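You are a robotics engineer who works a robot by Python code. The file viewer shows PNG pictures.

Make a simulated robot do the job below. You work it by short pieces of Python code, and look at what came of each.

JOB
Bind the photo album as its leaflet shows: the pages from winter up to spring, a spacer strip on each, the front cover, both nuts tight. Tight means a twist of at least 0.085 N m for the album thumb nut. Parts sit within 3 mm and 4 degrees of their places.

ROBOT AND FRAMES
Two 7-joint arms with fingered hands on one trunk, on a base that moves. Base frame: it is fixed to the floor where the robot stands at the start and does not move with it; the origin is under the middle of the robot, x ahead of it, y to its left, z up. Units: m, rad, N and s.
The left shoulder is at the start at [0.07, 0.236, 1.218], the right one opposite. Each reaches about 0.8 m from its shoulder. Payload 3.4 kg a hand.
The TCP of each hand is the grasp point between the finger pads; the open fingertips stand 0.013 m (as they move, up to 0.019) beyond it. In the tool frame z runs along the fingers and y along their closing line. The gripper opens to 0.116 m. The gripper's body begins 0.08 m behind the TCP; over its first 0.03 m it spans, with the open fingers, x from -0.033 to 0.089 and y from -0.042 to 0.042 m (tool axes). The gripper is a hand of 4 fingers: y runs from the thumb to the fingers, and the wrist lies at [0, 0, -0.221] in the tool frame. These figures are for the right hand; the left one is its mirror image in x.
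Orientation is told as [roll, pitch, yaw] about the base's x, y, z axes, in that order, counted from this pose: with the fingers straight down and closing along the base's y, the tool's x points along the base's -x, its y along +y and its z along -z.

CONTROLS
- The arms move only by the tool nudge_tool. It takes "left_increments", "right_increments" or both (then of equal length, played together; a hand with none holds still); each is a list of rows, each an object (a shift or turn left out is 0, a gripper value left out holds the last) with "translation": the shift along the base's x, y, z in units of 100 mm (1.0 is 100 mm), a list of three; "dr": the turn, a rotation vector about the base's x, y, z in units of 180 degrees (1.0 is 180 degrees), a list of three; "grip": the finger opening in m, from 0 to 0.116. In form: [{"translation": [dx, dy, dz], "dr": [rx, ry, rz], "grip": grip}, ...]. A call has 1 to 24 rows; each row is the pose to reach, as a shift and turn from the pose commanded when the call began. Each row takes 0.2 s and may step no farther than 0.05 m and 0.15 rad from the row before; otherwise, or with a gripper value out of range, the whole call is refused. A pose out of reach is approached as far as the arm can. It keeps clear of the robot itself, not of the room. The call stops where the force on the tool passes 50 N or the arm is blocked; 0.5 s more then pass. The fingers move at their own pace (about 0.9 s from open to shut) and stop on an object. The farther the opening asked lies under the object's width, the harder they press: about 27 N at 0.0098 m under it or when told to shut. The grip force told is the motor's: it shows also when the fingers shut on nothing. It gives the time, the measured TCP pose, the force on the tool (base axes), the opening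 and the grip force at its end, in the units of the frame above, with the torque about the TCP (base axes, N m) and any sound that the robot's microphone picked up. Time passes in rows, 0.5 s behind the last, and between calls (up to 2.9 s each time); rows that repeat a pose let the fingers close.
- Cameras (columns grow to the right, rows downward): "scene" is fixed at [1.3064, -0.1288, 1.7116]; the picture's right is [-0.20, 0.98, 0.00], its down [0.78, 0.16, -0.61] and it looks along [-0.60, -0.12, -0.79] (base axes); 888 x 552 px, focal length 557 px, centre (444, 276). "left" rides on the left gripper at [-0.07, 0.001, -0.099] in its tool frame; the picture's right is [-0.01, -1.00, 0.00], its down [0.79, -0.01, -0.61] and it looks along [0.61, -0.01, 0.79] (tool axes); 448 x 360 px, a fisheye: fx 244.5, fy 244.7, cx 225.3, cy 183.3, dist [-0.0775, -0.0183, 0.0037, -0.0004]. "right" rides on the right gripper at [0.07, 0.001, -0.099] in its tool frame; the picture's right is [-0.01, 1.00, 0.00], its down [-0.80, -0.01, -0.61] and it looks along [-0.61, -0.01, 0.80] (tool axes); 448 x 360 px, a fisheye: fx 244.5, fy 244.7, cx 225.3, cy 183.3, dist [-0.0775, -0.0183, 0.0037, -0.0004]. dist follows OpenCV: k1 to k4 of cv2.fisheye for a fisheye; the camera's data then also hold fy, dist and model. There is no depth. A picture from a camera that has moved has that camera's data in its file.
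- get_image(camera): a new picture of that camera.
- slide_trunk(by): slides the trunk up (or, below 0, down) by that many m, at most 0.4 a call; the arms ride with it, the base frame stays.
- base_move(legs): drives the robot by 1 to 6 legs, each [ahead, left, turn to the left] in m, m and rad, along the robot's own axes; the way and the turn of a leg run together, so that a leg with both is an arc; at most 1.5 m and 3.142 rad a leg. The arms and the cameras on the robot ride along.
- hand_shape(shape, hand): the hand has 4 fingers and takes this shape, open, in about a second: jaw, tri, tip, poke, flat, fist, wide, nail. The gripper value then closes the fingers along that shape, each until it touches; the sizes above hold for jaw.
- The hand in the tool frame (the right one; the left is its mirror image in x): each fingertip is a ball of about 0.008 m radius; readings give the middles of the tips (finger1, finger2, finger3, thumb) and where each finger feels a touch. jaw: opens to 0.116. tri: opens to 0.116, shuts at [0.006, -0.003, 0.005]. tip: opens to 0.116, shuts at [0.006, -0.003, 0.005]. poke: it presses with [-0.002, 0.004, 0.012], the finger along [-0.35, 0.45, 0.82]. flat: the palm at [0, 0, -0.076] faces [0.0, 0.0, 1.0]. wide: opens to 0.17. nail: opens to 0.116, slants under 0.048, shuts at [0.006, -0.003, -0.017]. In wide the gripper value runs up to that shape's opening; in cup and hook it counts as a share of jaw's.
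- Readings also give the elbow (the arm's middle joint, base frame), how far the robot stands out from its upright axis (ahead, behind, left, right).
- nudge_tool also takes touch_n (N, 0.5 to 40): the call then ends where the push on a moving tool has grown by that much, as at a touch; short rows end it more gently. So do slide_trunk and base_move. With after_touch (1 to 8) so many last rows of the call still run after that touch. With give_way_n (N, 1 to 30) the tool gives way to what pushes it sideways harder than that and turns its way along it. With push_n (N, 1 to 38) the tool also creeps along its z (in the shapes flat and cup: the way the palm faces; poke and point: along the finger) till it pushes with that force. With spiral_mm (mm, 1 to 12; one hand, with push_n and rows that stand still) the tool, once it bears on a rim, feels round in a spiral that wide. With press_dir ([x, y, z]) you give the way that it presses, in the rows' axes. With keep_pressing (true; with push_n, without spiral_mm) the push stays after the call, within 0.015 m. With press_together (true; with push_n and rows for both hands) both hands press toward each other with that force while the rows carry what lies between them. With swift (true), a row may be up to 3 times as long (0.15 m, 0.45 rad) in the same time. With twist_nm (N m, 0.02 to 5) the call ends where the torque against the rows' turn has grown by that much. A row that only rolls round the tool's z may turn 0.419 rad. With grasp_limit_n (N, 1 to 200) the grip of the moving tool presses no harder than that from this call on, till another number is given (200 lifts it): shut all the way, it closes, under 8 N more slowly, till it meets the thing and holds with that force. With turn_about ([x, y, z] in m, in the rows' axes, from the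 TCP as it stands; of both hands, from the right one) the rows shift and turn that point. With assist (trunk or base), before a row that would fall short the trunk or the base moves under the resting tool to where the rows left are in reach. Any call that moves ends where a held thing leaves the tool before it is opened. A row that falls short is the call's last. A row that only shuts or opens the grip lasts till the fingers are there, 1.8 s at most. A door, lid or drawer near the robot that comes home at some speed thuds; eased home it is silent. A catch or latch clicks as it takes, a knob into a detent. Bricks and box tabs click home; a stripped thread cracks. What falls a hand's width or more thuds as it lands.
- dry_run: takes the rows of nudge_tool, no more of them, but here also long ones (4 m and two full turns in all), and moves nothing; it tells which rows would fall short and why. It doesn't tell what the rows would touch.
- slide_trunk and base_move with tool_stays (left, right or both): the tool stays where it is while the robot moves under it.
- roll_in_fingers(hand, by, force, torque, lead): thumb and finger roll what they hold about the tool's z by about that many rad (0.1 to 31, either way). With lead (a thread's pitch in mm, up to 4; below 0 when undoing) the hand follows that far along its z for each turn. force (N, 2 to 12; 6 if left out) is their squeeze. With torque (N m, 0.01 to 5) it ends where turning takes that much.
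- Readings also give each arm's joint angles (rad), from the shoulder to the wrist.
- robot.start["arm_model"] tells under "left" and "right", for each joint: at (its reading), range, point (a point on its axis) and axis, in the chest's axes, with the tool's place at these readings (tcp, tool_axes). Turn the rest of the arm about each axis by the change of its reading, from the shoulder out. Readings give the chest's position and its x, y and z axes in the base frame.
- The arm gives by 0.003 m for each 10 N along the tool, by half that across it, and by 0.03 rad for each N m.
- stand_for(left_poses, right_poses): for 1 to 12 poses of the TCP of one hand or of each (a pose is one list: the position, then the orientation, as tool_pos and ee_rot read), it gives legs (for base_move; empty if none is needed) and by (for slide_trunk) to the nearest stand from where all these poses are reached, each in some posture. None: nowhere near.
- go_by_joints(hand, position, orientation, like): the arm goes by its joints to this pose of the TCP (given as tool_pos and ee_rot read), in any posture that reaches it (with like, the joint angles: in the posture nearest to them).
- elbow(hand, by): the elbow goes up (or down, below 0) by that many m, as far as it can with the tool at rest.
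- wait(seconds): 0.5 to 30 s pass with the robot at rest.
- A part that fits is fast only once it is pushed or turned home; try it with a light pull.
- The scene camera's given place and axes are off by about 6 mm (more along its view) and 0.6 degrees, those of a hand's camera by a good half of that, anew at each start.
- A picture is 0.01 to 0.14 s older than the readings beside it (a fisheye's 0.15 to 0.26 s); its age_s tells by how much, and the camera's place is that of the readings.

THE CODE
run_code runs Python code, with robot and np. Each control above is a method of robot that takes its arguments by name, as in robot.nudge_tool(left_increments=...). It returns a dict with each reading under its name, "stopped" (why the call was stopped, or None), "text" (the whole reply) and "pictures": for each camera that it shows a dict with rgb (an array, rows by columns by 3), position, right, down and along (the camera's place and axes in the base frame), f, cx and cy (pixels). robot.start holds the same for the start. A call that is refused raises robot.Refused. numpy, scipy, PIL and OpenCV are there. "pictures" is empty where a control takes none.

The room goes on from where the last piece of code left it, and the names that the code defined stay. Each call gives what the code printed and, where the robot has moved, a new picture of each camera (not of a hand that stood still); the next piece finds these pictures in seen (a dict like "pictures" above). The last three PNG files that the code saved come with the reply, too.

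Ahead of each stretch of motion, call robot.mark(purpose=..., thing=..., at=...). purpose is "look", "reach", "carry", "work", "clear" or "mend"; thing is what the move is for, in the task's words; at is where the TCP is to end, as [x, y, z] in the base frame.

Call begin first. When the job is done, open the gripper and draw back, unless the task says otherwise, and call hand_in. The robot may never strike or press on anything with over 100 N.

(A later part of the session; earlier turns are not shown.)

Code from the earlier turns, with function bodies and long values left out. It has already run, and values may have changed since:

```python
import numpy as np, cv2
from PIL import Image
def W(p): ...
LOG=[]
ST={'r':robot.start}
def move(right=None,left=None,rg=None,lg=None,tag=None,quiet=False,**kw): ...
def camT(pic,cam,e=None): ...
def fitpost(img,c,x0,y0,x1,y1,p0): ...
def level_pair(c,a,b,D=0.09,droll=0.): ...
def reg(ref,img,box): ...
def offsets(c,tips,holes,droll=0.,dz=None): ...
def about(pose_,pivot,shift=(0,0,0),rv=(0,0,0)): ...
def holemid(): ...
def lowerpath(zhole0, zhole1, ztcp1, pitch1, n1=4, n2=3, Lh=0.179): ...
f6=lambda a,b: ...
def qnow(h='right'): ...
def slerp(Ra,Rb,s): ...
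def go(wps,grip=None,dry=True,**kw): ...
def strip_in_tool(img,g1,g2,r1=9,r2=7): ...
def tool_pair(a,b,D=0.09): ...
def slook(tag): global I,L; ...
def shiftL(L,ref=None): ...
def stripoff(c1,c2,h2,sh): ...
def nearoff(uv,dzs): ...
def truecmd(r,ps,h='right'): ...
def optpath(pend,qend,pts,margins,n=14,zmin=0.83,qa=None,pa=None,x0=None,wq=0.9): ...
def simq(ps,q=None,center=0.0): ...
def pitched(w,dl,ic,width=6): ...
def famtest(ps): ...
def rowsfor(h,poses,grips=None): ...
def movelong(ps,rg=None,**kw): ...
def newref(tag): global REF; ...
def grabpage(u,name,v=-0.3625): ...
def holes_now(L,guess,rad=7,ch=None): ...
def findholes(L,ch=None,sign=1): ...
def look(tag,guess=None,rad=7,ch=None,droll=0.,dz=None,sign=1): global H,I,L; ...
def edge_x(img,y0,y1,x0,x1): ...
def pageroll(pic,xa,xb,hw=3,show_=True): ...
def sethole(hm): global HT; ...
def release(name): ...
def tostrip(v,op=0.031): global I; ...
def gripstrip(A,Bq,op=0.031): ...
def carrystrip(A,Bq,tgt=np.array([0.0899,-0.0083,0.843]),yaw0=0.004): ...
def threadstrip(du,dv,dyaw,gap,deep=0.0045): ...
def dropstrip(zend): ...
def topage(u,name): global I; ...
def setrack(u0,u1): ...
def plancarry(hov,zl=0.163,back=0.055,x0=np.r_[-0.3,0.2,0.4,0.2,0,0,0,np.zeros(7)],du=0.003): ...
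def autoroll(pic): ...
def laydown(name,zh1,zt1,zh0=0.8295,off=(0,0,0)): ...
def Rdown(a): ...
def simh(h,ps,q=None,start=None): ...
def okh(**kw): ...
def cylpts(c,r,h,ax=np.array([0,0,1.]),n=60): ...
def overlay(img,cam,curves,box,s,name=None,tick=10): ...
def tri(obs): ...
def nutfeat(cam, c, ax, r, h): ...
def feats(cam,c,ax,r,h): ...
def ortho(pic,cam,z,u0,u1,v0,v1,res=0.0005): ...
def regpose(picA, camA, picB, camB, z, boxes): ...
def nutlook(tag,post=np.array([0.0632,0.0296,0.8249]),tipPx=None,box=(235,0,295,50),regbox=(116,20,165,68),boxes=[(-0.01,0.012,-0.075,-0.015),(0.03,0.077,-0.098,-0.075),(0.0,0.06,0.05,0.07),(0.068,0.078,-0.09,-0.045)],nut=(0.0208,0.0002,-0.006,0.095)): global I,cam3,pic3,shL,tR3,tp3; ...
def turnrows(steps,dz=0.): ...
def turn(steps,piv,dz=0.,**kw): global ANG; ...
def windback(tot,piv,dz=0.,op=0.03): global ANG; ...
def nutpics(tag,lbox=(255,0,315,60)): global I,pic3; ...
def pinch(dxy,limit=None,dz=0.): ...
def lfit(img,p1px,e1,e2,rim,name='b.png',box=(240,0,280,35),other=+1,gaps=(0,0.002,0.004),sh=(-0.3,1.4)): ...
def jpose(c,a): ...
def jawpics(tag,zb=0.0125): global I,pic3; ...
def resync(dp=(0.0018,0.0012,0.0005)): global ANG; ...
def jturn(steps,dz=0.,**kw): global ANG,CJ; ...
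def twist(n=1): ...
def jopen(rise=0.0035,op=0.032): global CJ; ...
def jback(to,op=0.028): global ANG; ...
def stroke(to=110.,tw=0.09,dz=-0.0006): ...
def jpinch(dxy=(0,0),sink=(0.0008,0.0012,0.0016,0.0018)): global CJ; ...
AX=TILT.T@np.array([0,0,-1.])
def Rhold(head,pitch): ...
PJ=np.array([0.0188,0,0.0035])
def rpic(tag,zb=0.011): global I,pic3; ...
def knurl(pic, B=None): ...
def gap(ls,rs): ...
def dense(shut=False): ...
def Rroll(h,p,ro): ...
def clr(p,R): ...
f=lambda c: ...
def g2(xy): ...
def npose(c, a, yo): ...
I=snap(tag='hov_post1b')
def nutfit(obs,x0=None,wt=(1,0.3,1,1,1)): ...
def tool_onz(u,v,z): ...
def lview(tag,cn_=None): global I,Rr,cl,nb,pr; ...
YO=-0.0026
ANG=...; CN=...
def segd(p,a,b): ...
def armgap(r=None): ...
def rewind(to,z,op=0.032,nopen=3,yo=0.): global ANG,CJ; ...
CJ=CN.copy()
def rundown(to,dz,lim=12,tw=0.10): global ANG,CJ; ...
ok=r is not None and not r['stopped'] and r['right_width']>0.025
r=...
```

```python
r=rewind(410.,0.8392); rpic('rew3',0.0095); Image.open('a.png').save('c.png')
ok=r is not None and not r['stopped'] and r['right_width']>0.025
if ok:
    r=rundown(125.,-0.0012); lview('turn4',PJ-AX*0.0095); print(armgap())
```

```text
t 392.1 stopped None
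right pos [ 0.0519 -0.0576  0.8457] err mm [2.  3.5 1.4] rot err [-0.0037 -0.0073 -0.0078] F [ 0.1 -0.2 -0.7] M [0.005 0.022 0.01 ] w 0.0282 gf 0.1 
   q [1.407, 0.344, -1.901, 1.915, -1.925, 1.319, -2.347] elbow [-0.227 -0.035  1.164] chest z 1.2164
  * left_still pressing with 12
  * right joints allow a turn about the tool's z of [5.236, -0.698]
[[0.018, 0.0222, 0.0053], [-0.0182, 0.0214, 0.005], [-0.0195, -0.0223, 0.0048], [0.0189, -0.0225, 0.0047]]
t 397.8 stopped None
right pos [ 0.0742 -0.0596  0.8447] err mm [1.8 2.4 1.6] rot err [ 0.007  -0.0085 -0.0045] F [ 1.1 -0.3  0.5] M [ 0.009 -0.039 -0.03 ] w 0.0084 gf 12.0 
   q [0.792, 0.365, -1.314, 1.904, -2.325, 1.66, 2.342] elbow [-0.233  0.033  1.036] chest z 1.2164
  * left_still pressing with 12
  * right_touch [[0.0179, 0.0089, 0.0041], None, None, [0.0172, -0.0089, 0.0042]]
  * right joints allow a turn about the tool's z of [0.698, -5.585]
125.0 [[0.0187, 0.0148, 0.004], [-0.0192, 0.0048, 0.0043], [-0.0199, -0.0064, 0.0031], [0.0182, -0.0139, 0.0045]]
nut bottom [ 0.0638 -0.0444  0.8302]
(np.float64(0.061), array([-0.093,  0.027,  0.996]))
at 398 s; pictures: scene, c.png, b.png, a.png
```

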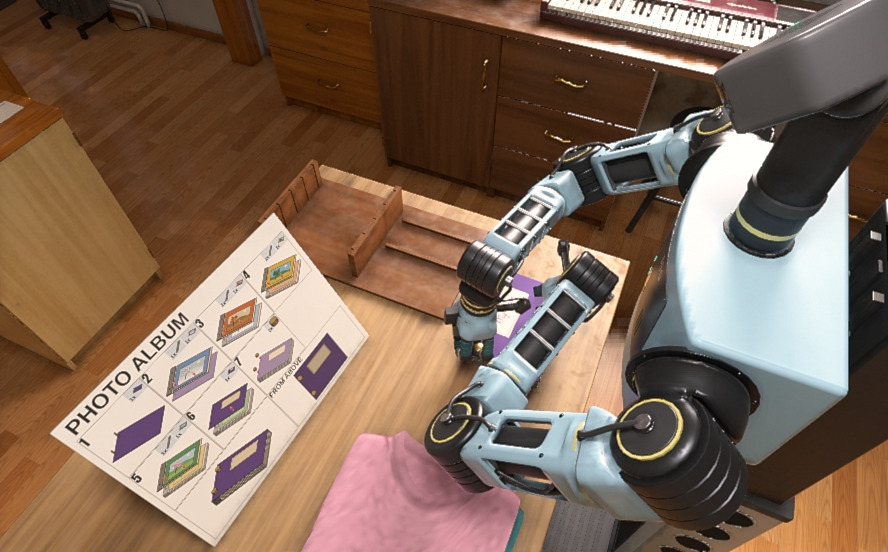

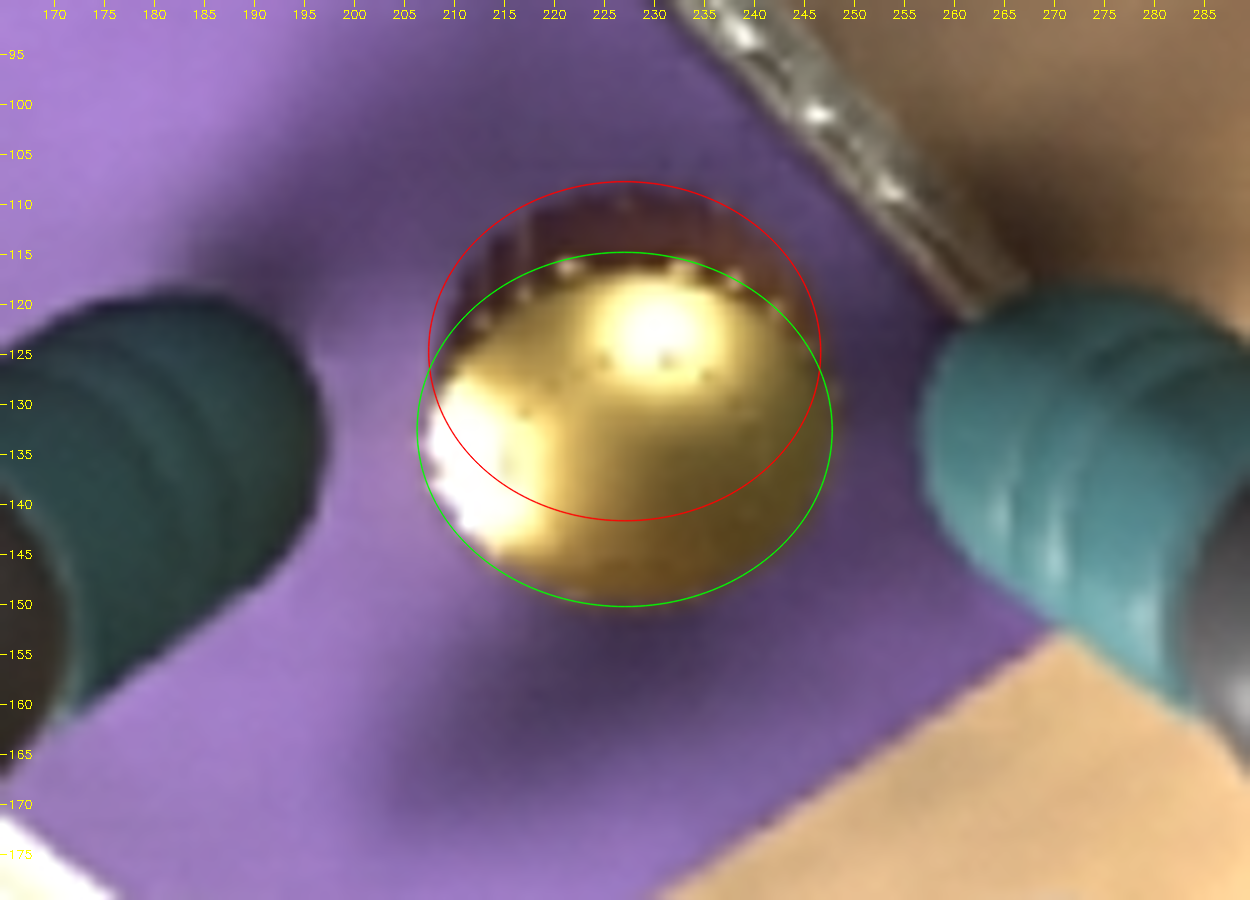

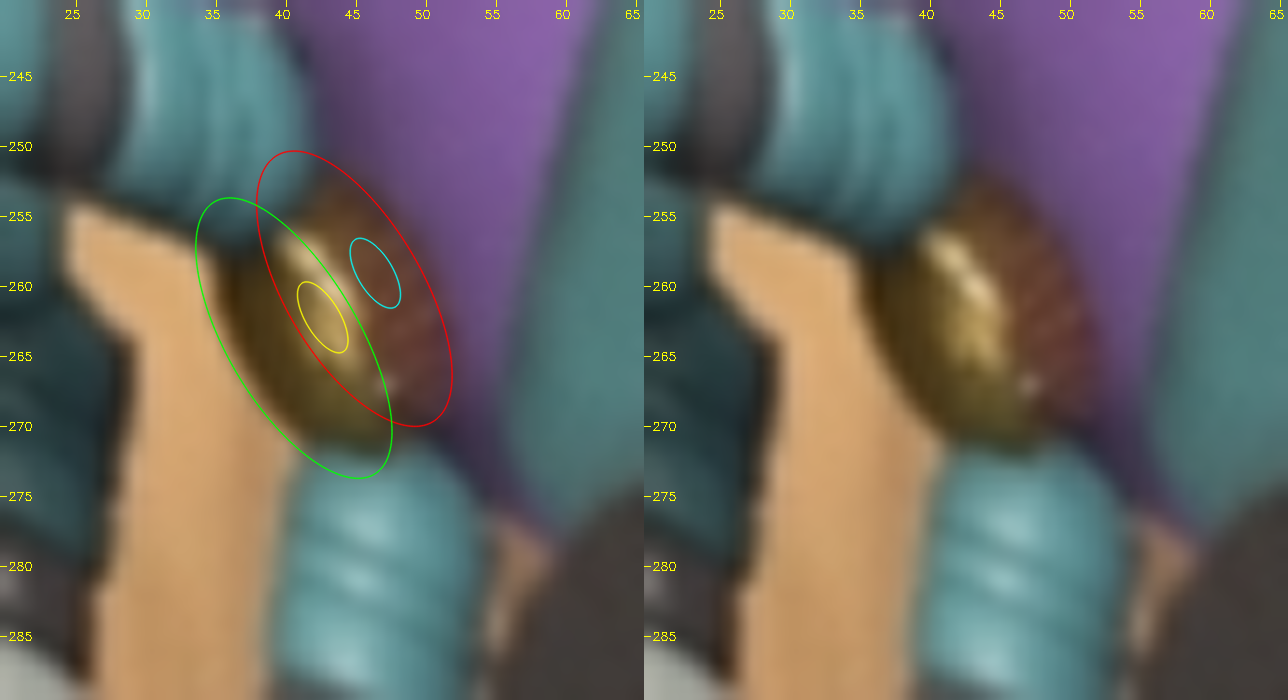

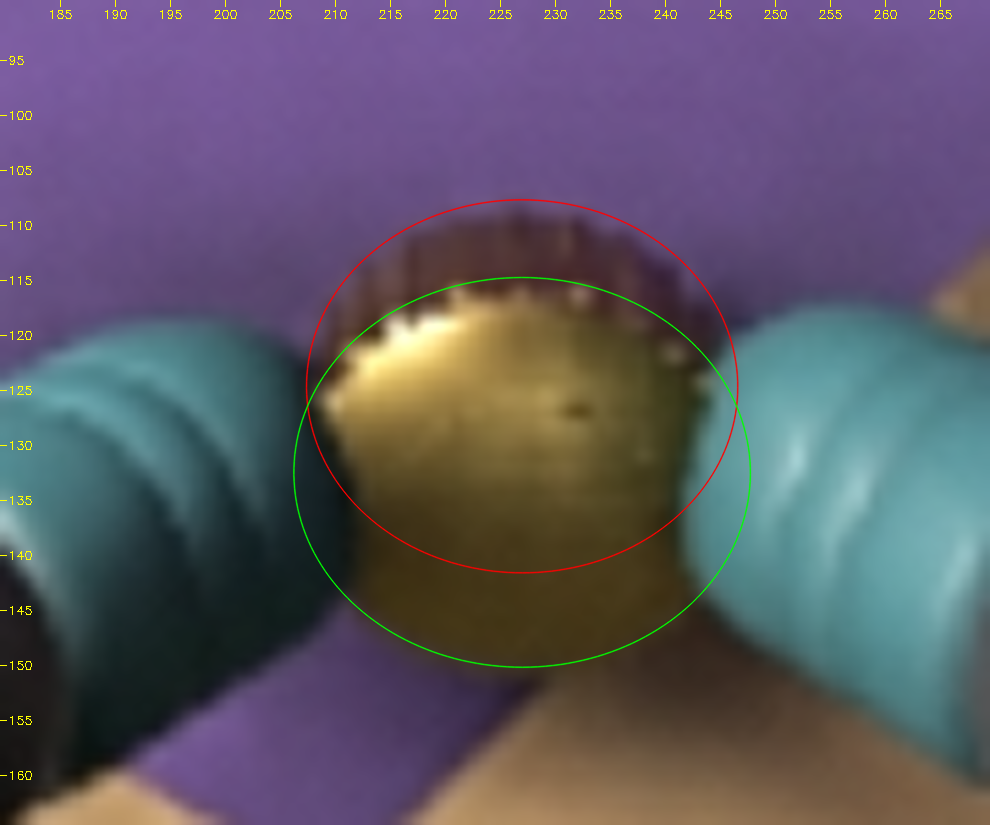

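```python
r=rewind(405.,0.8385); rpic('rew4',0.0100); Image.open('a.png').save('c.png')
ok=r is not None and not r['stopped'] and r['right_width']>0.025
if ok:
    ps=[jpose(CJ-[0,0,z],ANG) for z in (0.0003,0.0006,0.0006)]
    r=move(right=ps,rg=[0.0]*3,grasp_limit_n=17); CJ=CJ-[0,0,0.0006]; print(r['right_fingertips'])
    r=stroke(to=125.,tw=0.10,dz=-0.0009); lview('turn5',PJ-AX*0.010); print(armgap())
```

```text
t 402.5 stopped None
right pos [ 0.0512 -0.0575  0.8437] err mm [2.4 2.5 0.1] rot err [-0.0065 -0.0076 -0.0073] F [-0.  -0.7 -0.7] M [ 0.019 -0.037 -0.02 ] w 0.0284 gf 0.0 
   q [1.407, 0.342, -1.901, 1.913, -1.922, 1.326, -2.262] elbow [-0.222 -0.034  1.163] chest z 1.2164
  * left_still pressing with 12
  * right joints allow a turn about the tool's z of [5.061, -0.698]
[[0.0194, 0.0223, 0.0048], [-0.0186, 0.022, 0.0056], [-0.0189, -0.0217, 0.0044], [0.0202, -0.0214, 0.0033]]
t 404.4 stopped None
right pos [ 0.0499 -0.0571  0.8419] err mm [ 1.1  2.9 -1.1] rot err [-0.0036 -0.0062 -0.0076] F [-0.2 -0.1  0.5] M [ 0.005  0.022 -0.02 ] w 0.0086 gf 16.9 
   q [1.405, 0.342, -1.901, 1.911, -1.922, 1.325, -2.26] elbow [-0.222 -0.034  1.163] chest z 1.2164
  * left_still pressing with 12
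  * right_touch [[0.0186, 0.0091, 0.0049], None, None, [0.0175, -0.009, 0.0038]]
  * right joints allow a turn about the tool's z of [5.061, -0.698]
[[0.0192, 0.015, 0.0042], [-0.019, 0.0048, 0.0047], [-0.019, -0.0052, 0.0057], [0.0186, -0.0141, 0.0034]]
t 409.8 stopped None
right pos [ 0.0792 -0.0347  0.8425] err mm [1.9 2.2 0.1] rot err [ 0.0117  0.0003 -0.0024] F [ 0.1 -1.9  2.1] M [-0.053  0.009  0.09 ] w 0.0088 gf 17.4 
   q [0.997, 0.387, -1.51, 1.895, -2.063, 1.522, 0.913] elbow [-0.24   0.003  1.075] chest z 1.2164
  * left_still pressing with 12
  * right_touch [[0.0198, 0.0081, 0.0039], None, None, [0.0186, -0.0097, 0.0043]]
  * right joints allow a turn about the tool's z of [2.269, -4.014]
turned 192.0 ANG 213.0 [[0.0192, 0.015, 0.0042], [-0.019, 0.0048, 0.0047], [-0.019, -0.0052, 0.0057], [0.0181, -0.0138, 0.0032]]
t 412.9 stopped None
right pos [ 0.0749 -0.0605  0.843 ] err mm [2.5 1.6 0.9] rot err [ 0.0025 -0.0091 -0.0066] F [-0.  -1.6  1.7] M [-0.017 -0.014  0.07 ] w 0.0088 gf 17.3 
   q [0.778, 0.361, -1.306, 1.906, -2.346, 1.667, 2.339] elbow [-0.229  0.035  1.032] chest z 1.2164
  * left_still pressing with 12
  * right_touch [[0.0191, 0.0087, 0.005], None, None, [0.019, -0.0091, 0.0044]]
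  * right joints allow a turn about the tool's z of [0.698, -5.585]
turned 88.0 ANG 125.0 [[0.0192, 0.015, 0.0042], [-0.019, 0.0048, 0.0047], [-0.019, -0.0052, 0.0057], [0.0194, -0.014, 0.0035]]
nut bottom [ 0.0646 -0.0453  0.8279]
(np.float64(0.057), array([-0.093,  0.027,  0.996]))
at 413 s; pictures: scene, c.png, b.png, a.png
```

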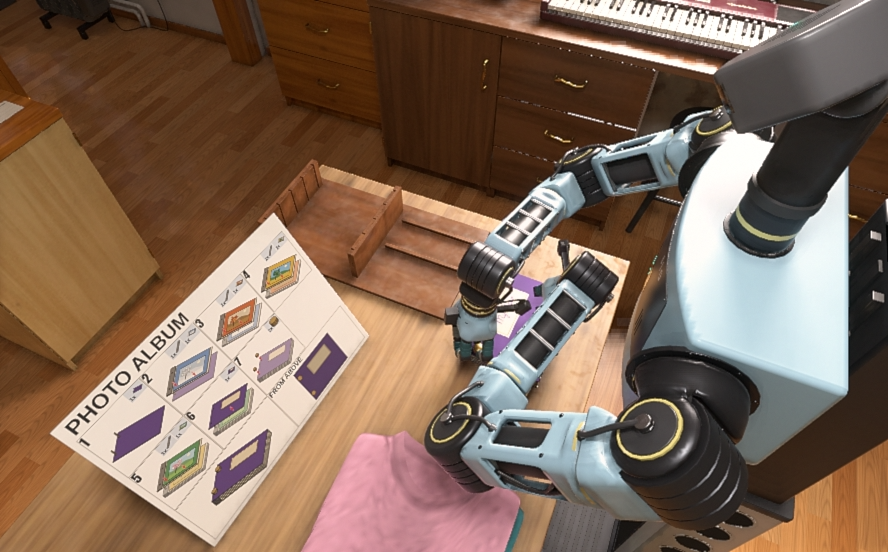

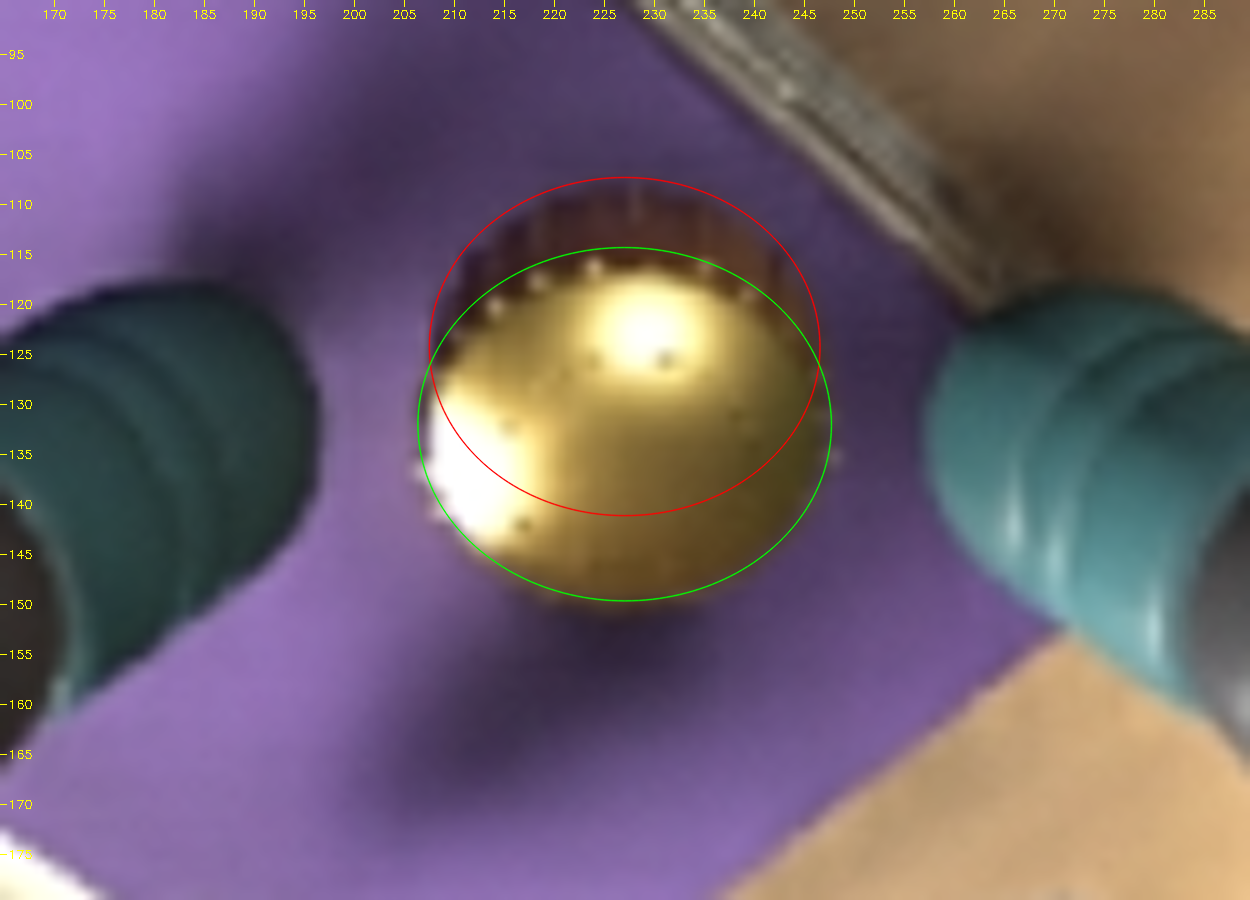

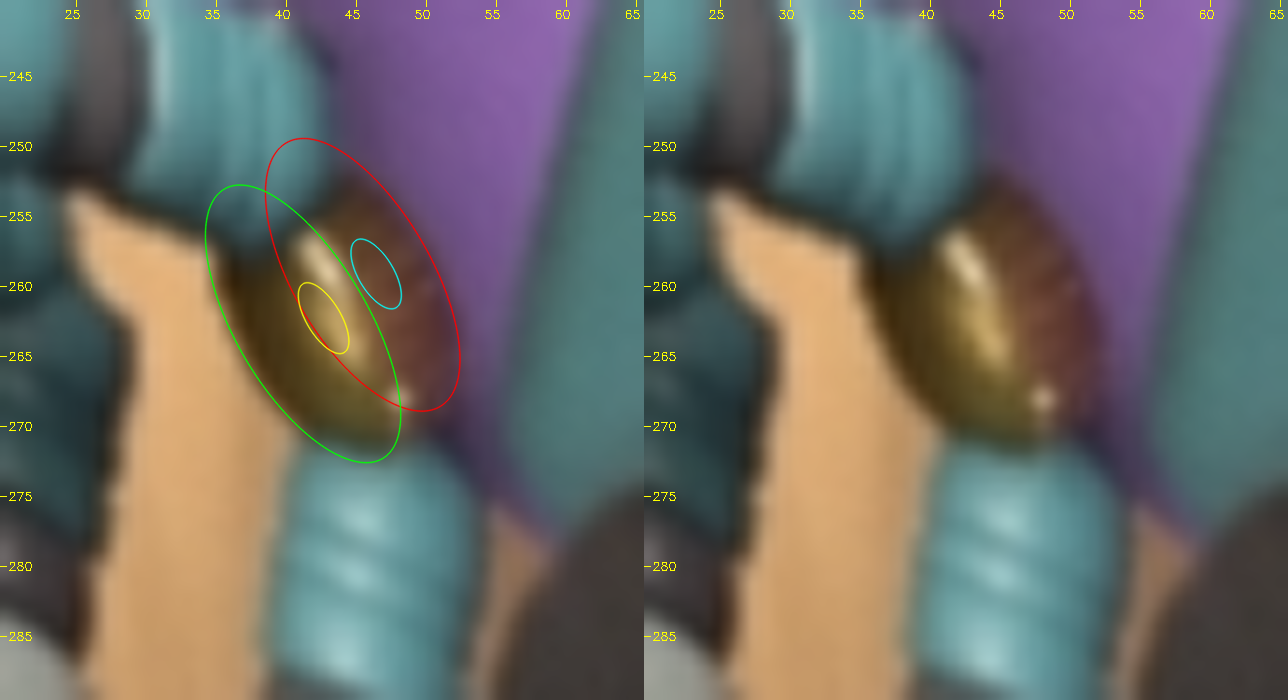

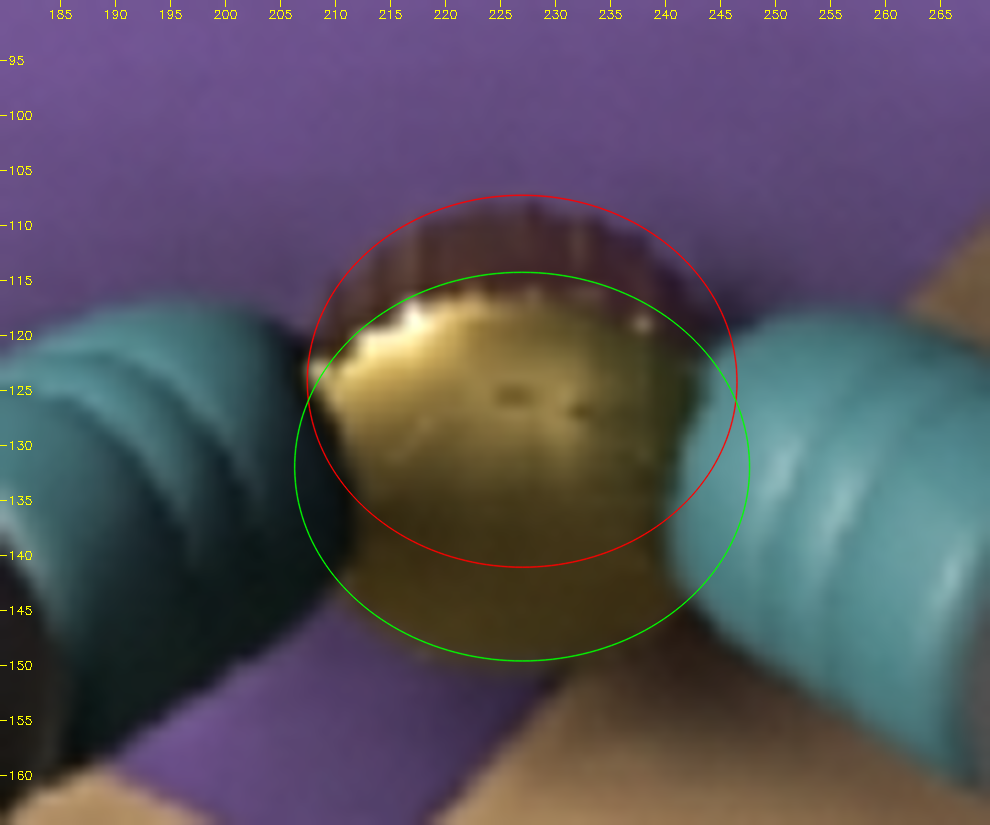

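```python
from scipy.ndimage import map_coordinates
def edgepos(img,p0,d,L=5):
    # brightness half-way point along direction d, averaged along the edge
    d=np.array(d,float); d/=np.linalg.norm(d); n=np.array([d[1],-d[0]]); s=np.linspace(-L,L,101); g=img[...,0].astype(float)
    pr_=np.mean([map_coordinates(g,[(p0[1]+n[1]*k)+s*d[1],(p0[0]+n[0]*k)+s*d[0]],order=1) for k in(-2,-1,0,1,2)],0)
    dg=np.abs(np.gradient(pr_))**2; return (s*dg).sum()/dg.sum()
for e in LOG:
    if e['cam']=='left' and e['tag'] in('turn1b','turn2','turn3','turn4','turn5'):
        im=e['pic']['rgb']; print(e['tag'],'nut top',round(edgepos(im,(37.3,265.5),(0.85,-0.52),3.5),2),'cover edge',round(edgepos(im,(28.5,230),(1,0),4),2), round(edgepos(im,(55.5,274.5),(0.66,-0.75),2.5),2))
tw=twist(2)
```

```text
turn2 nut top -1.19 cover edge -1.32 -0.44
turn5 nut top 0.52 cover edge -0.28 1.52
turn1b nut top -1.67 cover edge -0.61 -0.88
turn2 nut top -1.16 cover edge -0.53 -0.56
turn3 nut top -0.84 cover edge -0.54 -0.99
turn4 nut top -0.45 cover edge -0.51 -1.32
turn5 nut top -0.15 cover edge -0.54 -1.05
F [ 0.53 -1.6   1.  ] Mz tcp [0.03 0.04] M at nut [-0.015  0.026  0.026] gf 16.6 touch [[0.0188, 0.0094, 0.0037], None, None, [0.019, -0.0093, 0.0045]]
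at 414 s; pictures: scene
```

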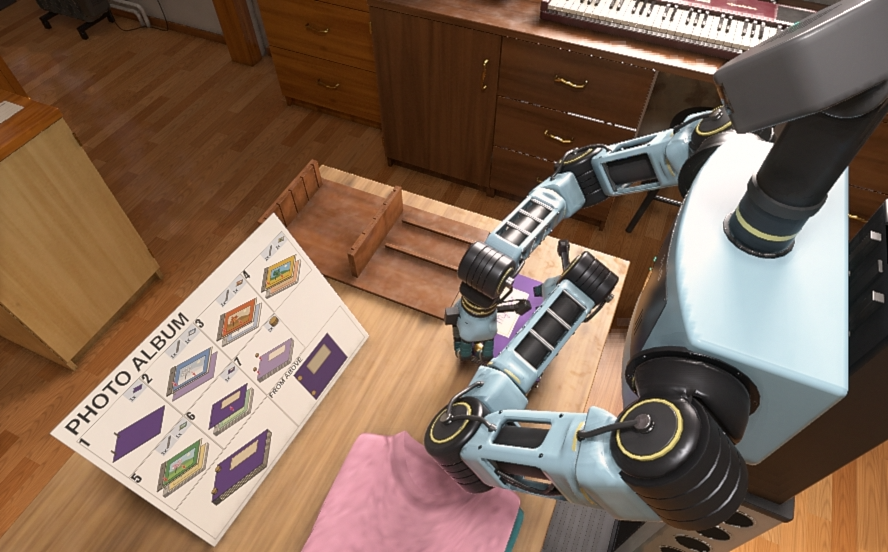

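```python
def cycle(tag,zopen=0.8385,zg=0.8375,dz=-0.0004,a0=400.,lim=17,tw=0.10):
    global CJ
    r=rewind(a0,zopen,nopen=3)
    if r is None or r['stopped'] or r['right_width']<0.025: return r
    rpic('rew_'+tag,0.0100); Image.open('a.png').save('c.png')
    s=zopen-zg; ps=[jpose(CJ-[0,0,z],ANG) for z in (s*0.5,s,s)]
    r=move(right=ps,rg=[0.0]*3,grasp_limit_n=lim); CJ=CJ-[0,0,s]; print(r['right_fingertips'])
    r=stroke(to=125.,tw=tw,dz=dz); lview(tag,PJ-AX*0.010)
    im=I['left']['rgb']; print('nut top',round(edgepos(im,(37.3,265.5),(0.85,-0.52),3.5),2),'cover edge',round(edgepos(im,(28.5,230),(1,0),4),2)); return r
r=cycle('turn6')
```

```text
t 418.4 stopped None
right pos [ 0.0504 -0.0569  0.842 ] err mm [ 2.7  1.9 -1.6] rot err [-0.0021 -0.0068 -0.0074] F [-0.2  0.4 -0.6] M [0.02  0.004 0.03 ] w 0.0266 gf 0.1 
   q [1.391, 0.346, -1.888, 1.909, -1.923, 1.342, -2.18] elbow [-0.227 -0.033  1.159] chest z 1.2164
  * left_still pressing with 12
  * right joints allow a turn about the tool's z of [5.061, -0.873]
[[0.0194, 0.0218, 0.0054], [-0.0192, 0.022, 0.0049], [-0.0192, -0.0219, 0.0054], [0.0173, -0.0219, 0.0045]]
t 420.1 stopped None
right pos [ 0.0503 -0.0554  0.8426] err mm [2.6 3.4 0. ] rot err [-0.0048 -0.0051 -0.0103] F [-1.6  0.4  0.5] M [-0.017 -0.014 -0.03 ] w 0.0099 gf 16.8 
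   q [1.389, 0.344, -1.89, 1.909, -1.927, 1.342, -2.176] elbow [-0.225 -0.032  1.161] chest z 1.2164
  * left_still pressing with 12
  * right_touch [[0.0199, 0.01, 0.0054], None, None, [0.0175, -0.0091, 0.0036]]
  * right joints allow a turn about the tool's z of [5.061, -0.873]
[[0.0189, 0.0148, 0.0037], [-0.018, 0.0055, 0.0022], [-0.0186, -0.0045, 0.0044], [0.0185, -0.0138, 0.0041]]
t 425.4 stopped None
right pos [ 0.0807 -0.0364  0.8422] err mm [ 2.6  1.9 -0.1] rot err [ 0.0099  0.0005 -0.0053] F [ 0.3 -0.7  1.2] M [-0.077  0.024  0.01 ] w 0.0099 gf 17.1 
   q [0.997, 0.387, -1.511, 1.894, -2.073, 1.515, 1.004] elbow [-0.238  0.004  1.076] chest z 1.2164
  * left_still pressing with 12
  * right_touch [[0.0189, 0.0086, 0.0041], None, None, [0.019, -0.0091, 0.0048]]
  * right joints allow a turn about the tool's z of [2.094, -4.189]
turned 192.0 ANG 208.0 [[0.0189, 0.0148, 0.0037], [-0.018, 0.0055, 0.0022], [-0.0186, -0.0045, 0.0044], [0.0185, -0.0138, 0.0041]]
t 428.1 stopped None
right pos [ 0.0763 -0.0604  0.8417] err mm [ 3.9  1.7 -0.5] rot err [ 0.0092 -0.0082 -0.0014] F [-0.8  0.4 -0.1] M [-0.036  0.023  0.12 ] w 0.0099 gf 17.0 
   q [0.791, 0.363, -1.316, 1.901, -2.328, 1.658, 2.34] elbow [-0.231  0.031  1.035] chest z 1.2164
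  * left_still pressing with 12
  * right_touch [[0.0173, 0.0089, 0.0039], None, None, [0.0184, -0.0088, 0.0035]]
  * right joints allow a turn about the tool's z of [0.698, -5.585]
turned 83.0 ANG 125.0 [[0.0189, 0.0148, 0.0037], [-0.018, 0.0055, 0.0022], [-0.0186, -0.0051, 0.0031], [0.0185, -0.0138, 0.0041]]
nut bottom [ 0.0659 -0.0451  0.8267]
nut top 0.24 cover edge -0.22
at 428 s; pictures: scene, c.png, b.png, a.png
```

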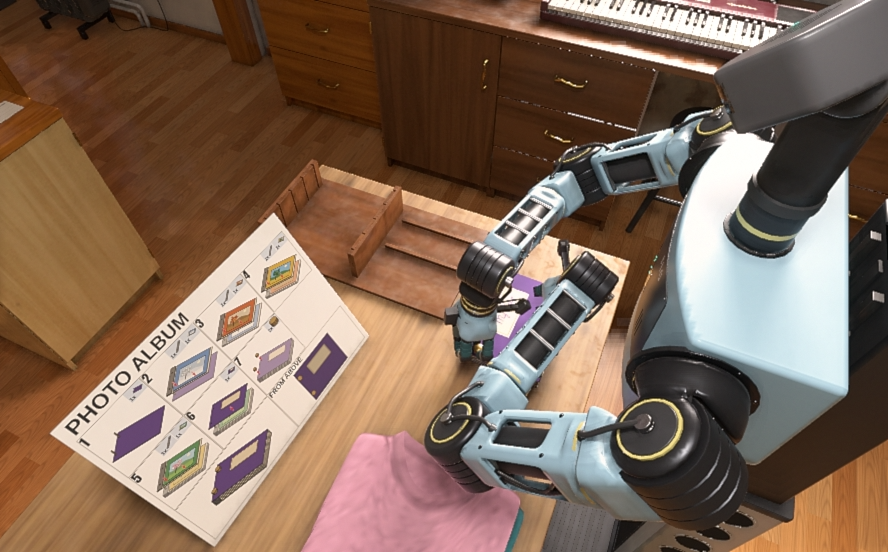

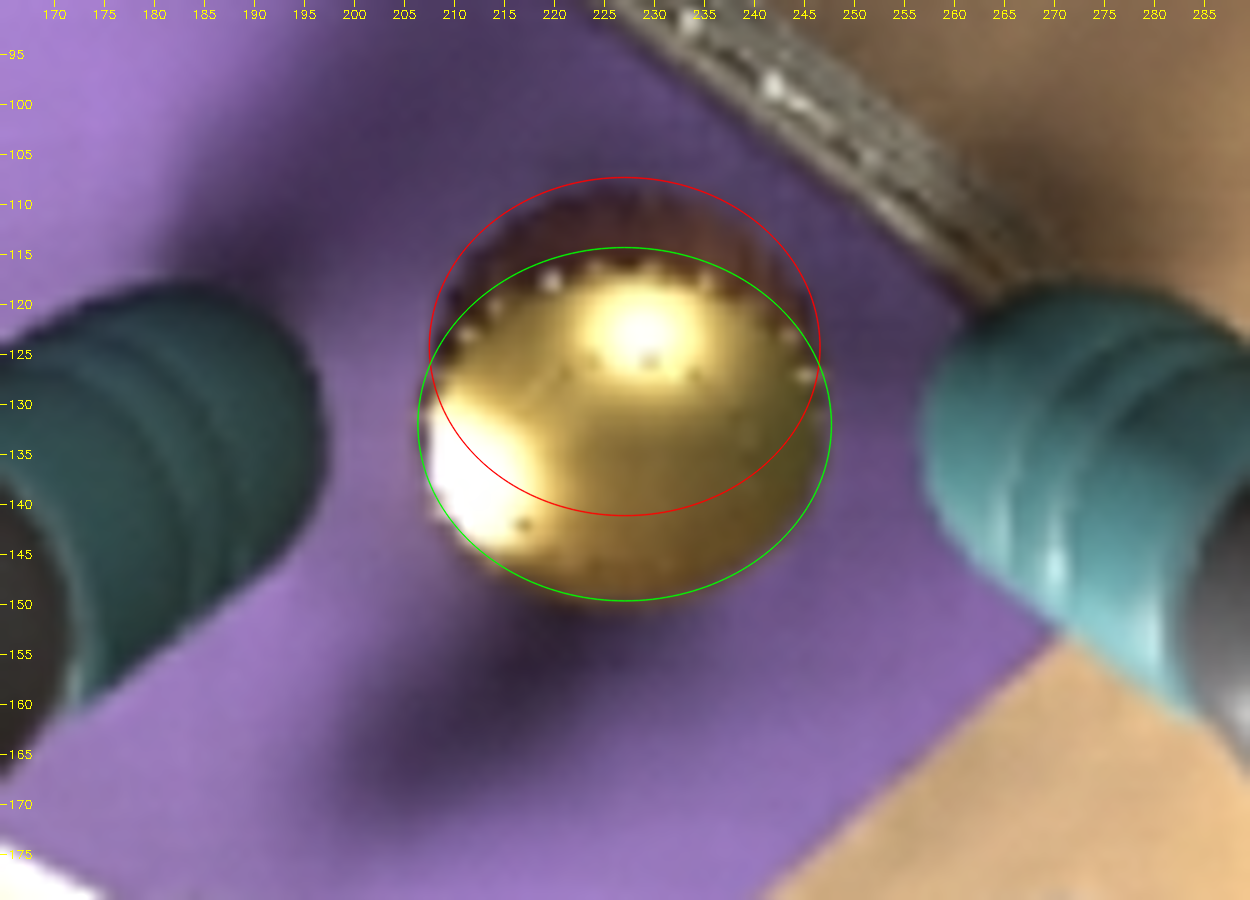

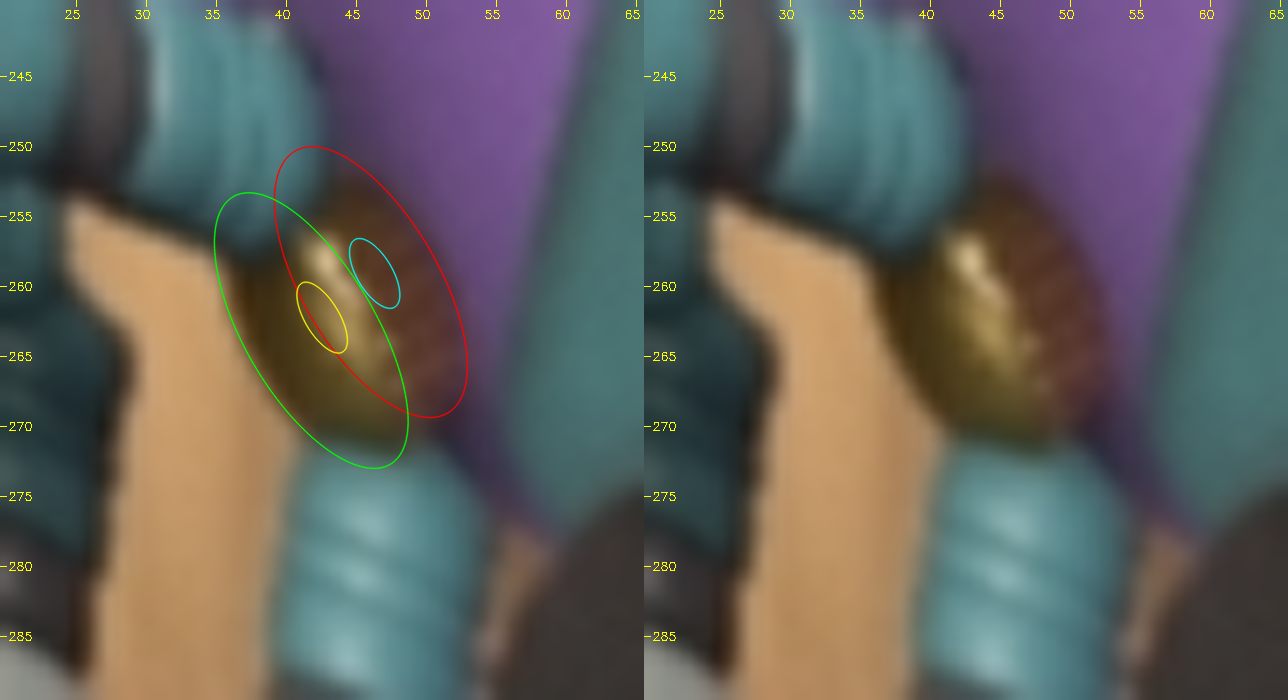

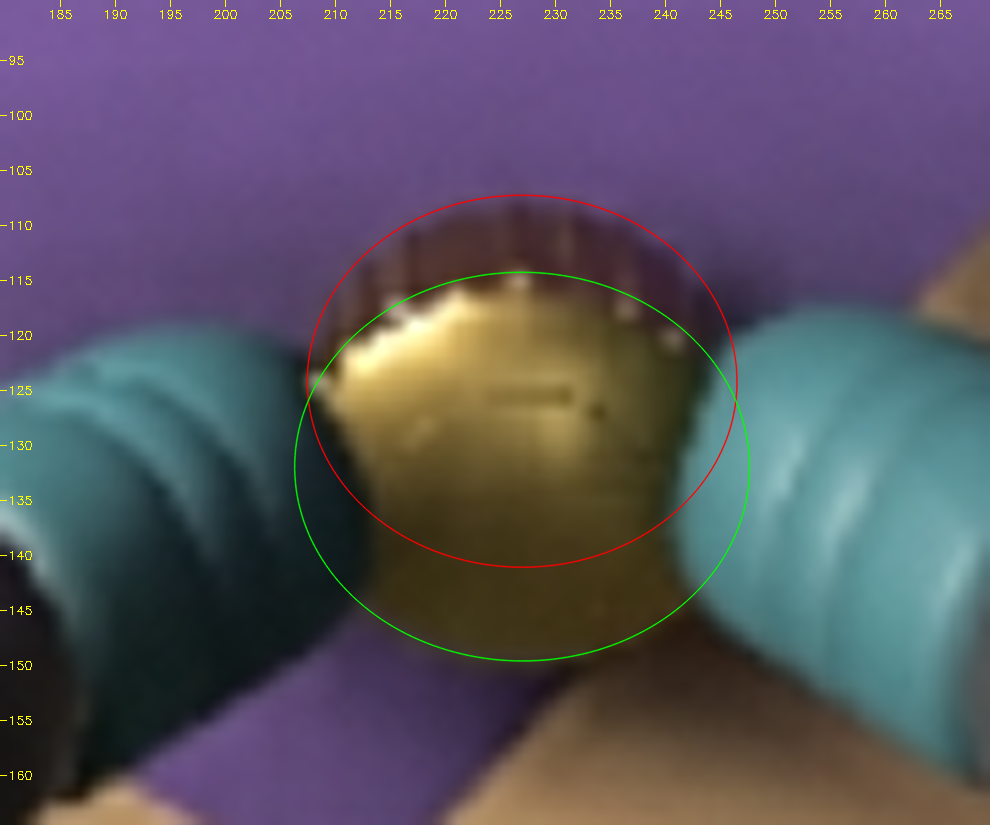

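```python
tw=twist(4); print(ST['r']['left_ft_force'],ST['r'].get('left_still pressing with'))
```

```text
F [ 0.14 -0.41 -0.06] Mz tcp [0.1  0.11 0.13 0.09] M at nut [-0.034 -0.007  0.105] gf 16.8 touch [[0.0182, 0.0087, 0.0041], None, None, [0.0192, -0.0097, 0.0042]]
[0.0, -0.2, 11.7] 12
at 430 s; pictures: scene
```

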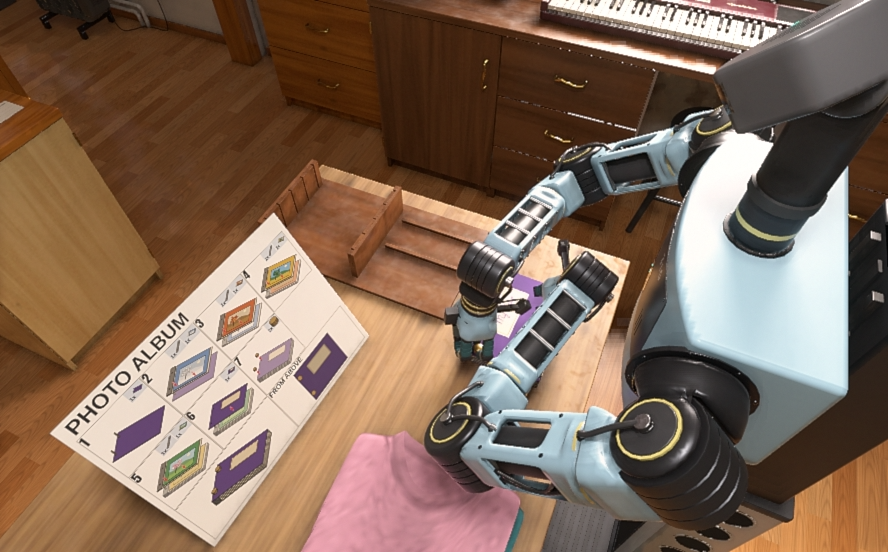

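```python
robot.mark(purpose='work',thing='second album thumb nut (snug it tight)',at=W(jpose(CJ,ANG-1.2)[0]).tolist())
ps=[jpose(CJ,ANG-t) for t in (0.4,0.8,1.2)]
r=move(right=ps,rg=[0.0]*3,grasp_limit_n=21); ANG-=1.2; print(r['right_fingertips'])
tw=twist(3); lview('snug',PJ-AX*0.010)
```

```text
t 431.4 stopped None
right pos [ 0.0745 -0.0606  0.8424] err mm [2.5 1.7 0.2] rot err [ 0.0071 -0.0109 -0.0034] F [ 0.8  0.4 -0.4] M [ 0.014 -0.017  0.08 ] w 0.0094 gf 21.5 
   q [0.787, 0.365, -1.312, 1.902, -2.334, 1.66, 2.358] elbow [-0.232  0.033  1.032] chest z 1.2164
  * left_still pressing with 12
  * right_touch [[0.0183, 0.0085, 0.0037], None, None, [0.019, -0.0093, 0.0038]]
  * right joints allow a turn about the tool's z of [0.698, -5.76]
[[0.0189, 0.0148, 0.0037], [-0.018, 0.0055, 0.0022], [-0.0191, -0.0044, 0.0031], [0.0189, -0.0136, 0.0045]]
F [-0.08  0.46  0.29] Mz tcp [0.09 0.15 0.12] M at nut [-0.072 -0.001  0.123] gf 20.9 touch [[0.0177, 0.0092, 0.0041], None, None, [0.0192, -0.0091, 0.0032]]
nut bottom [ 0.0645 -0.0452  0.8273]
at 433 s; pictures: scene, b.png, a.png
```

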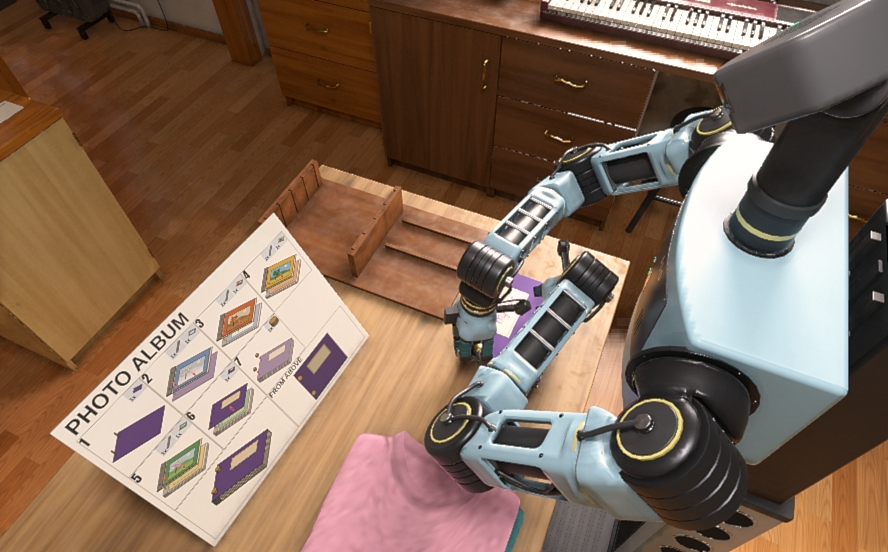

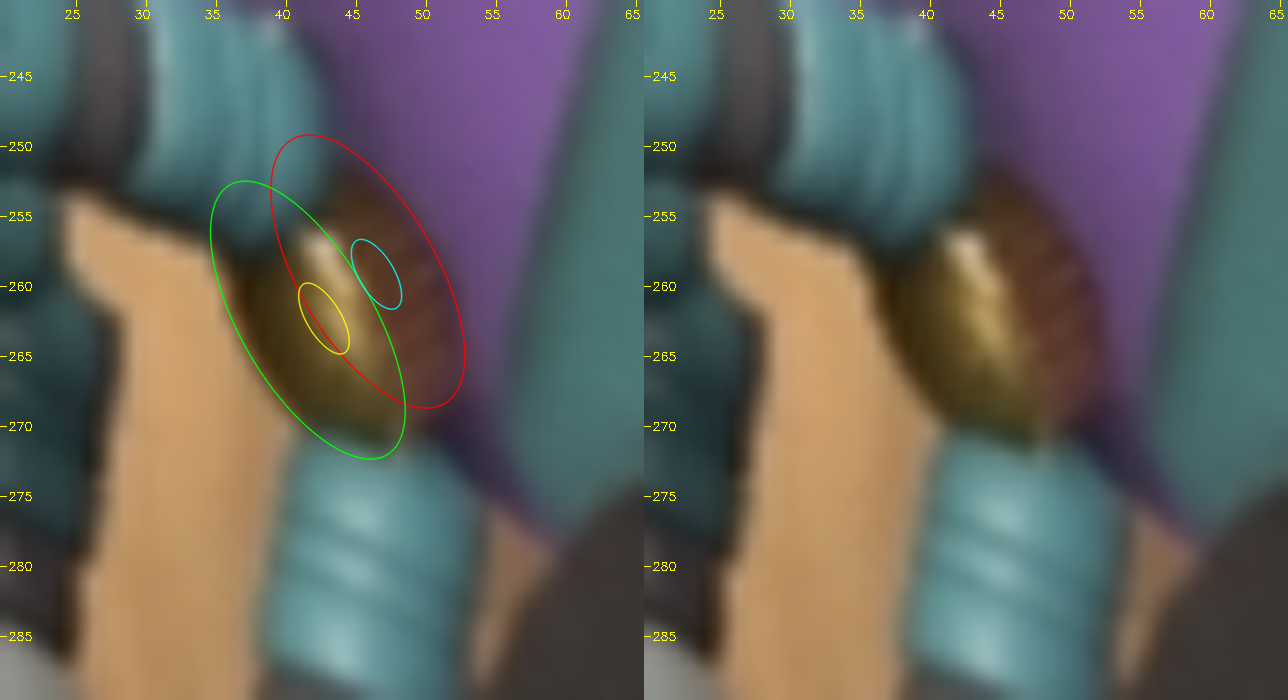

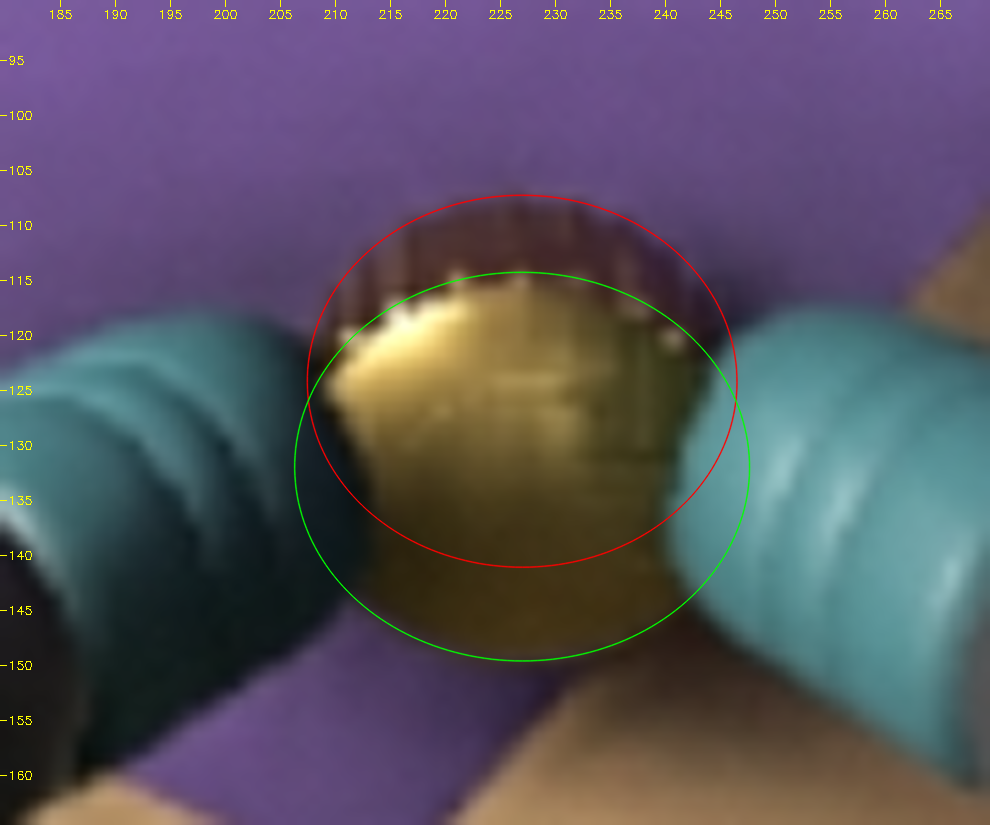

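```python
r=jturn([0.4]*7,twist_nm=0.04)
tw=twist(4); lview('snug2',PJ-AX*0.010)
```

```text
t 435.8 stopped None
right pos [ 0.0739 -0.0603  0.8422] err mm [ 2.5  2.4 -0. ] rot err [ 0.0047 -0.0042 -0.0071] F [0.3 0.8 1.1] M [0.011 0.043 0.12 ] w 0.0094 gf 21.6 
   q [0.78, 0.36, -1.306, 1.901, -2.346, 1.672, 2.407] elbow [-0.232  0.035  1.034] chest z 1.2165
  * left_still pressing with 12
  * right_touch [[0.0179, 0.0082, 0.0044], None, None, [0.0187, -0.01, 0.0049]]
  * right joints allow a turn about the tool's z of [0.698, -5.76]
turned 2.8 ANG 121.0 [[0.0189, 0.0148, 0.0037], [-0.018, 0.0055, 0.0022], [-0.0191, -0.0044, 0.0031], [0.0187, -0.0137, 0.0041]]
F [0.16 0.88 0.2 ] Mz tcp [0.11 0.09 0.1  0.09] M at nut [-0.01   0.042  0.108] gf 21.1 touch [[0.0177, 0.0092, 0.0044], None, None, [0.0192, -0.0099, 0.0053]]
nut bottom [ 0.0645 -0.0446  0.8272]
at 438 s; pictures: scene, right, b.png, a.png
```

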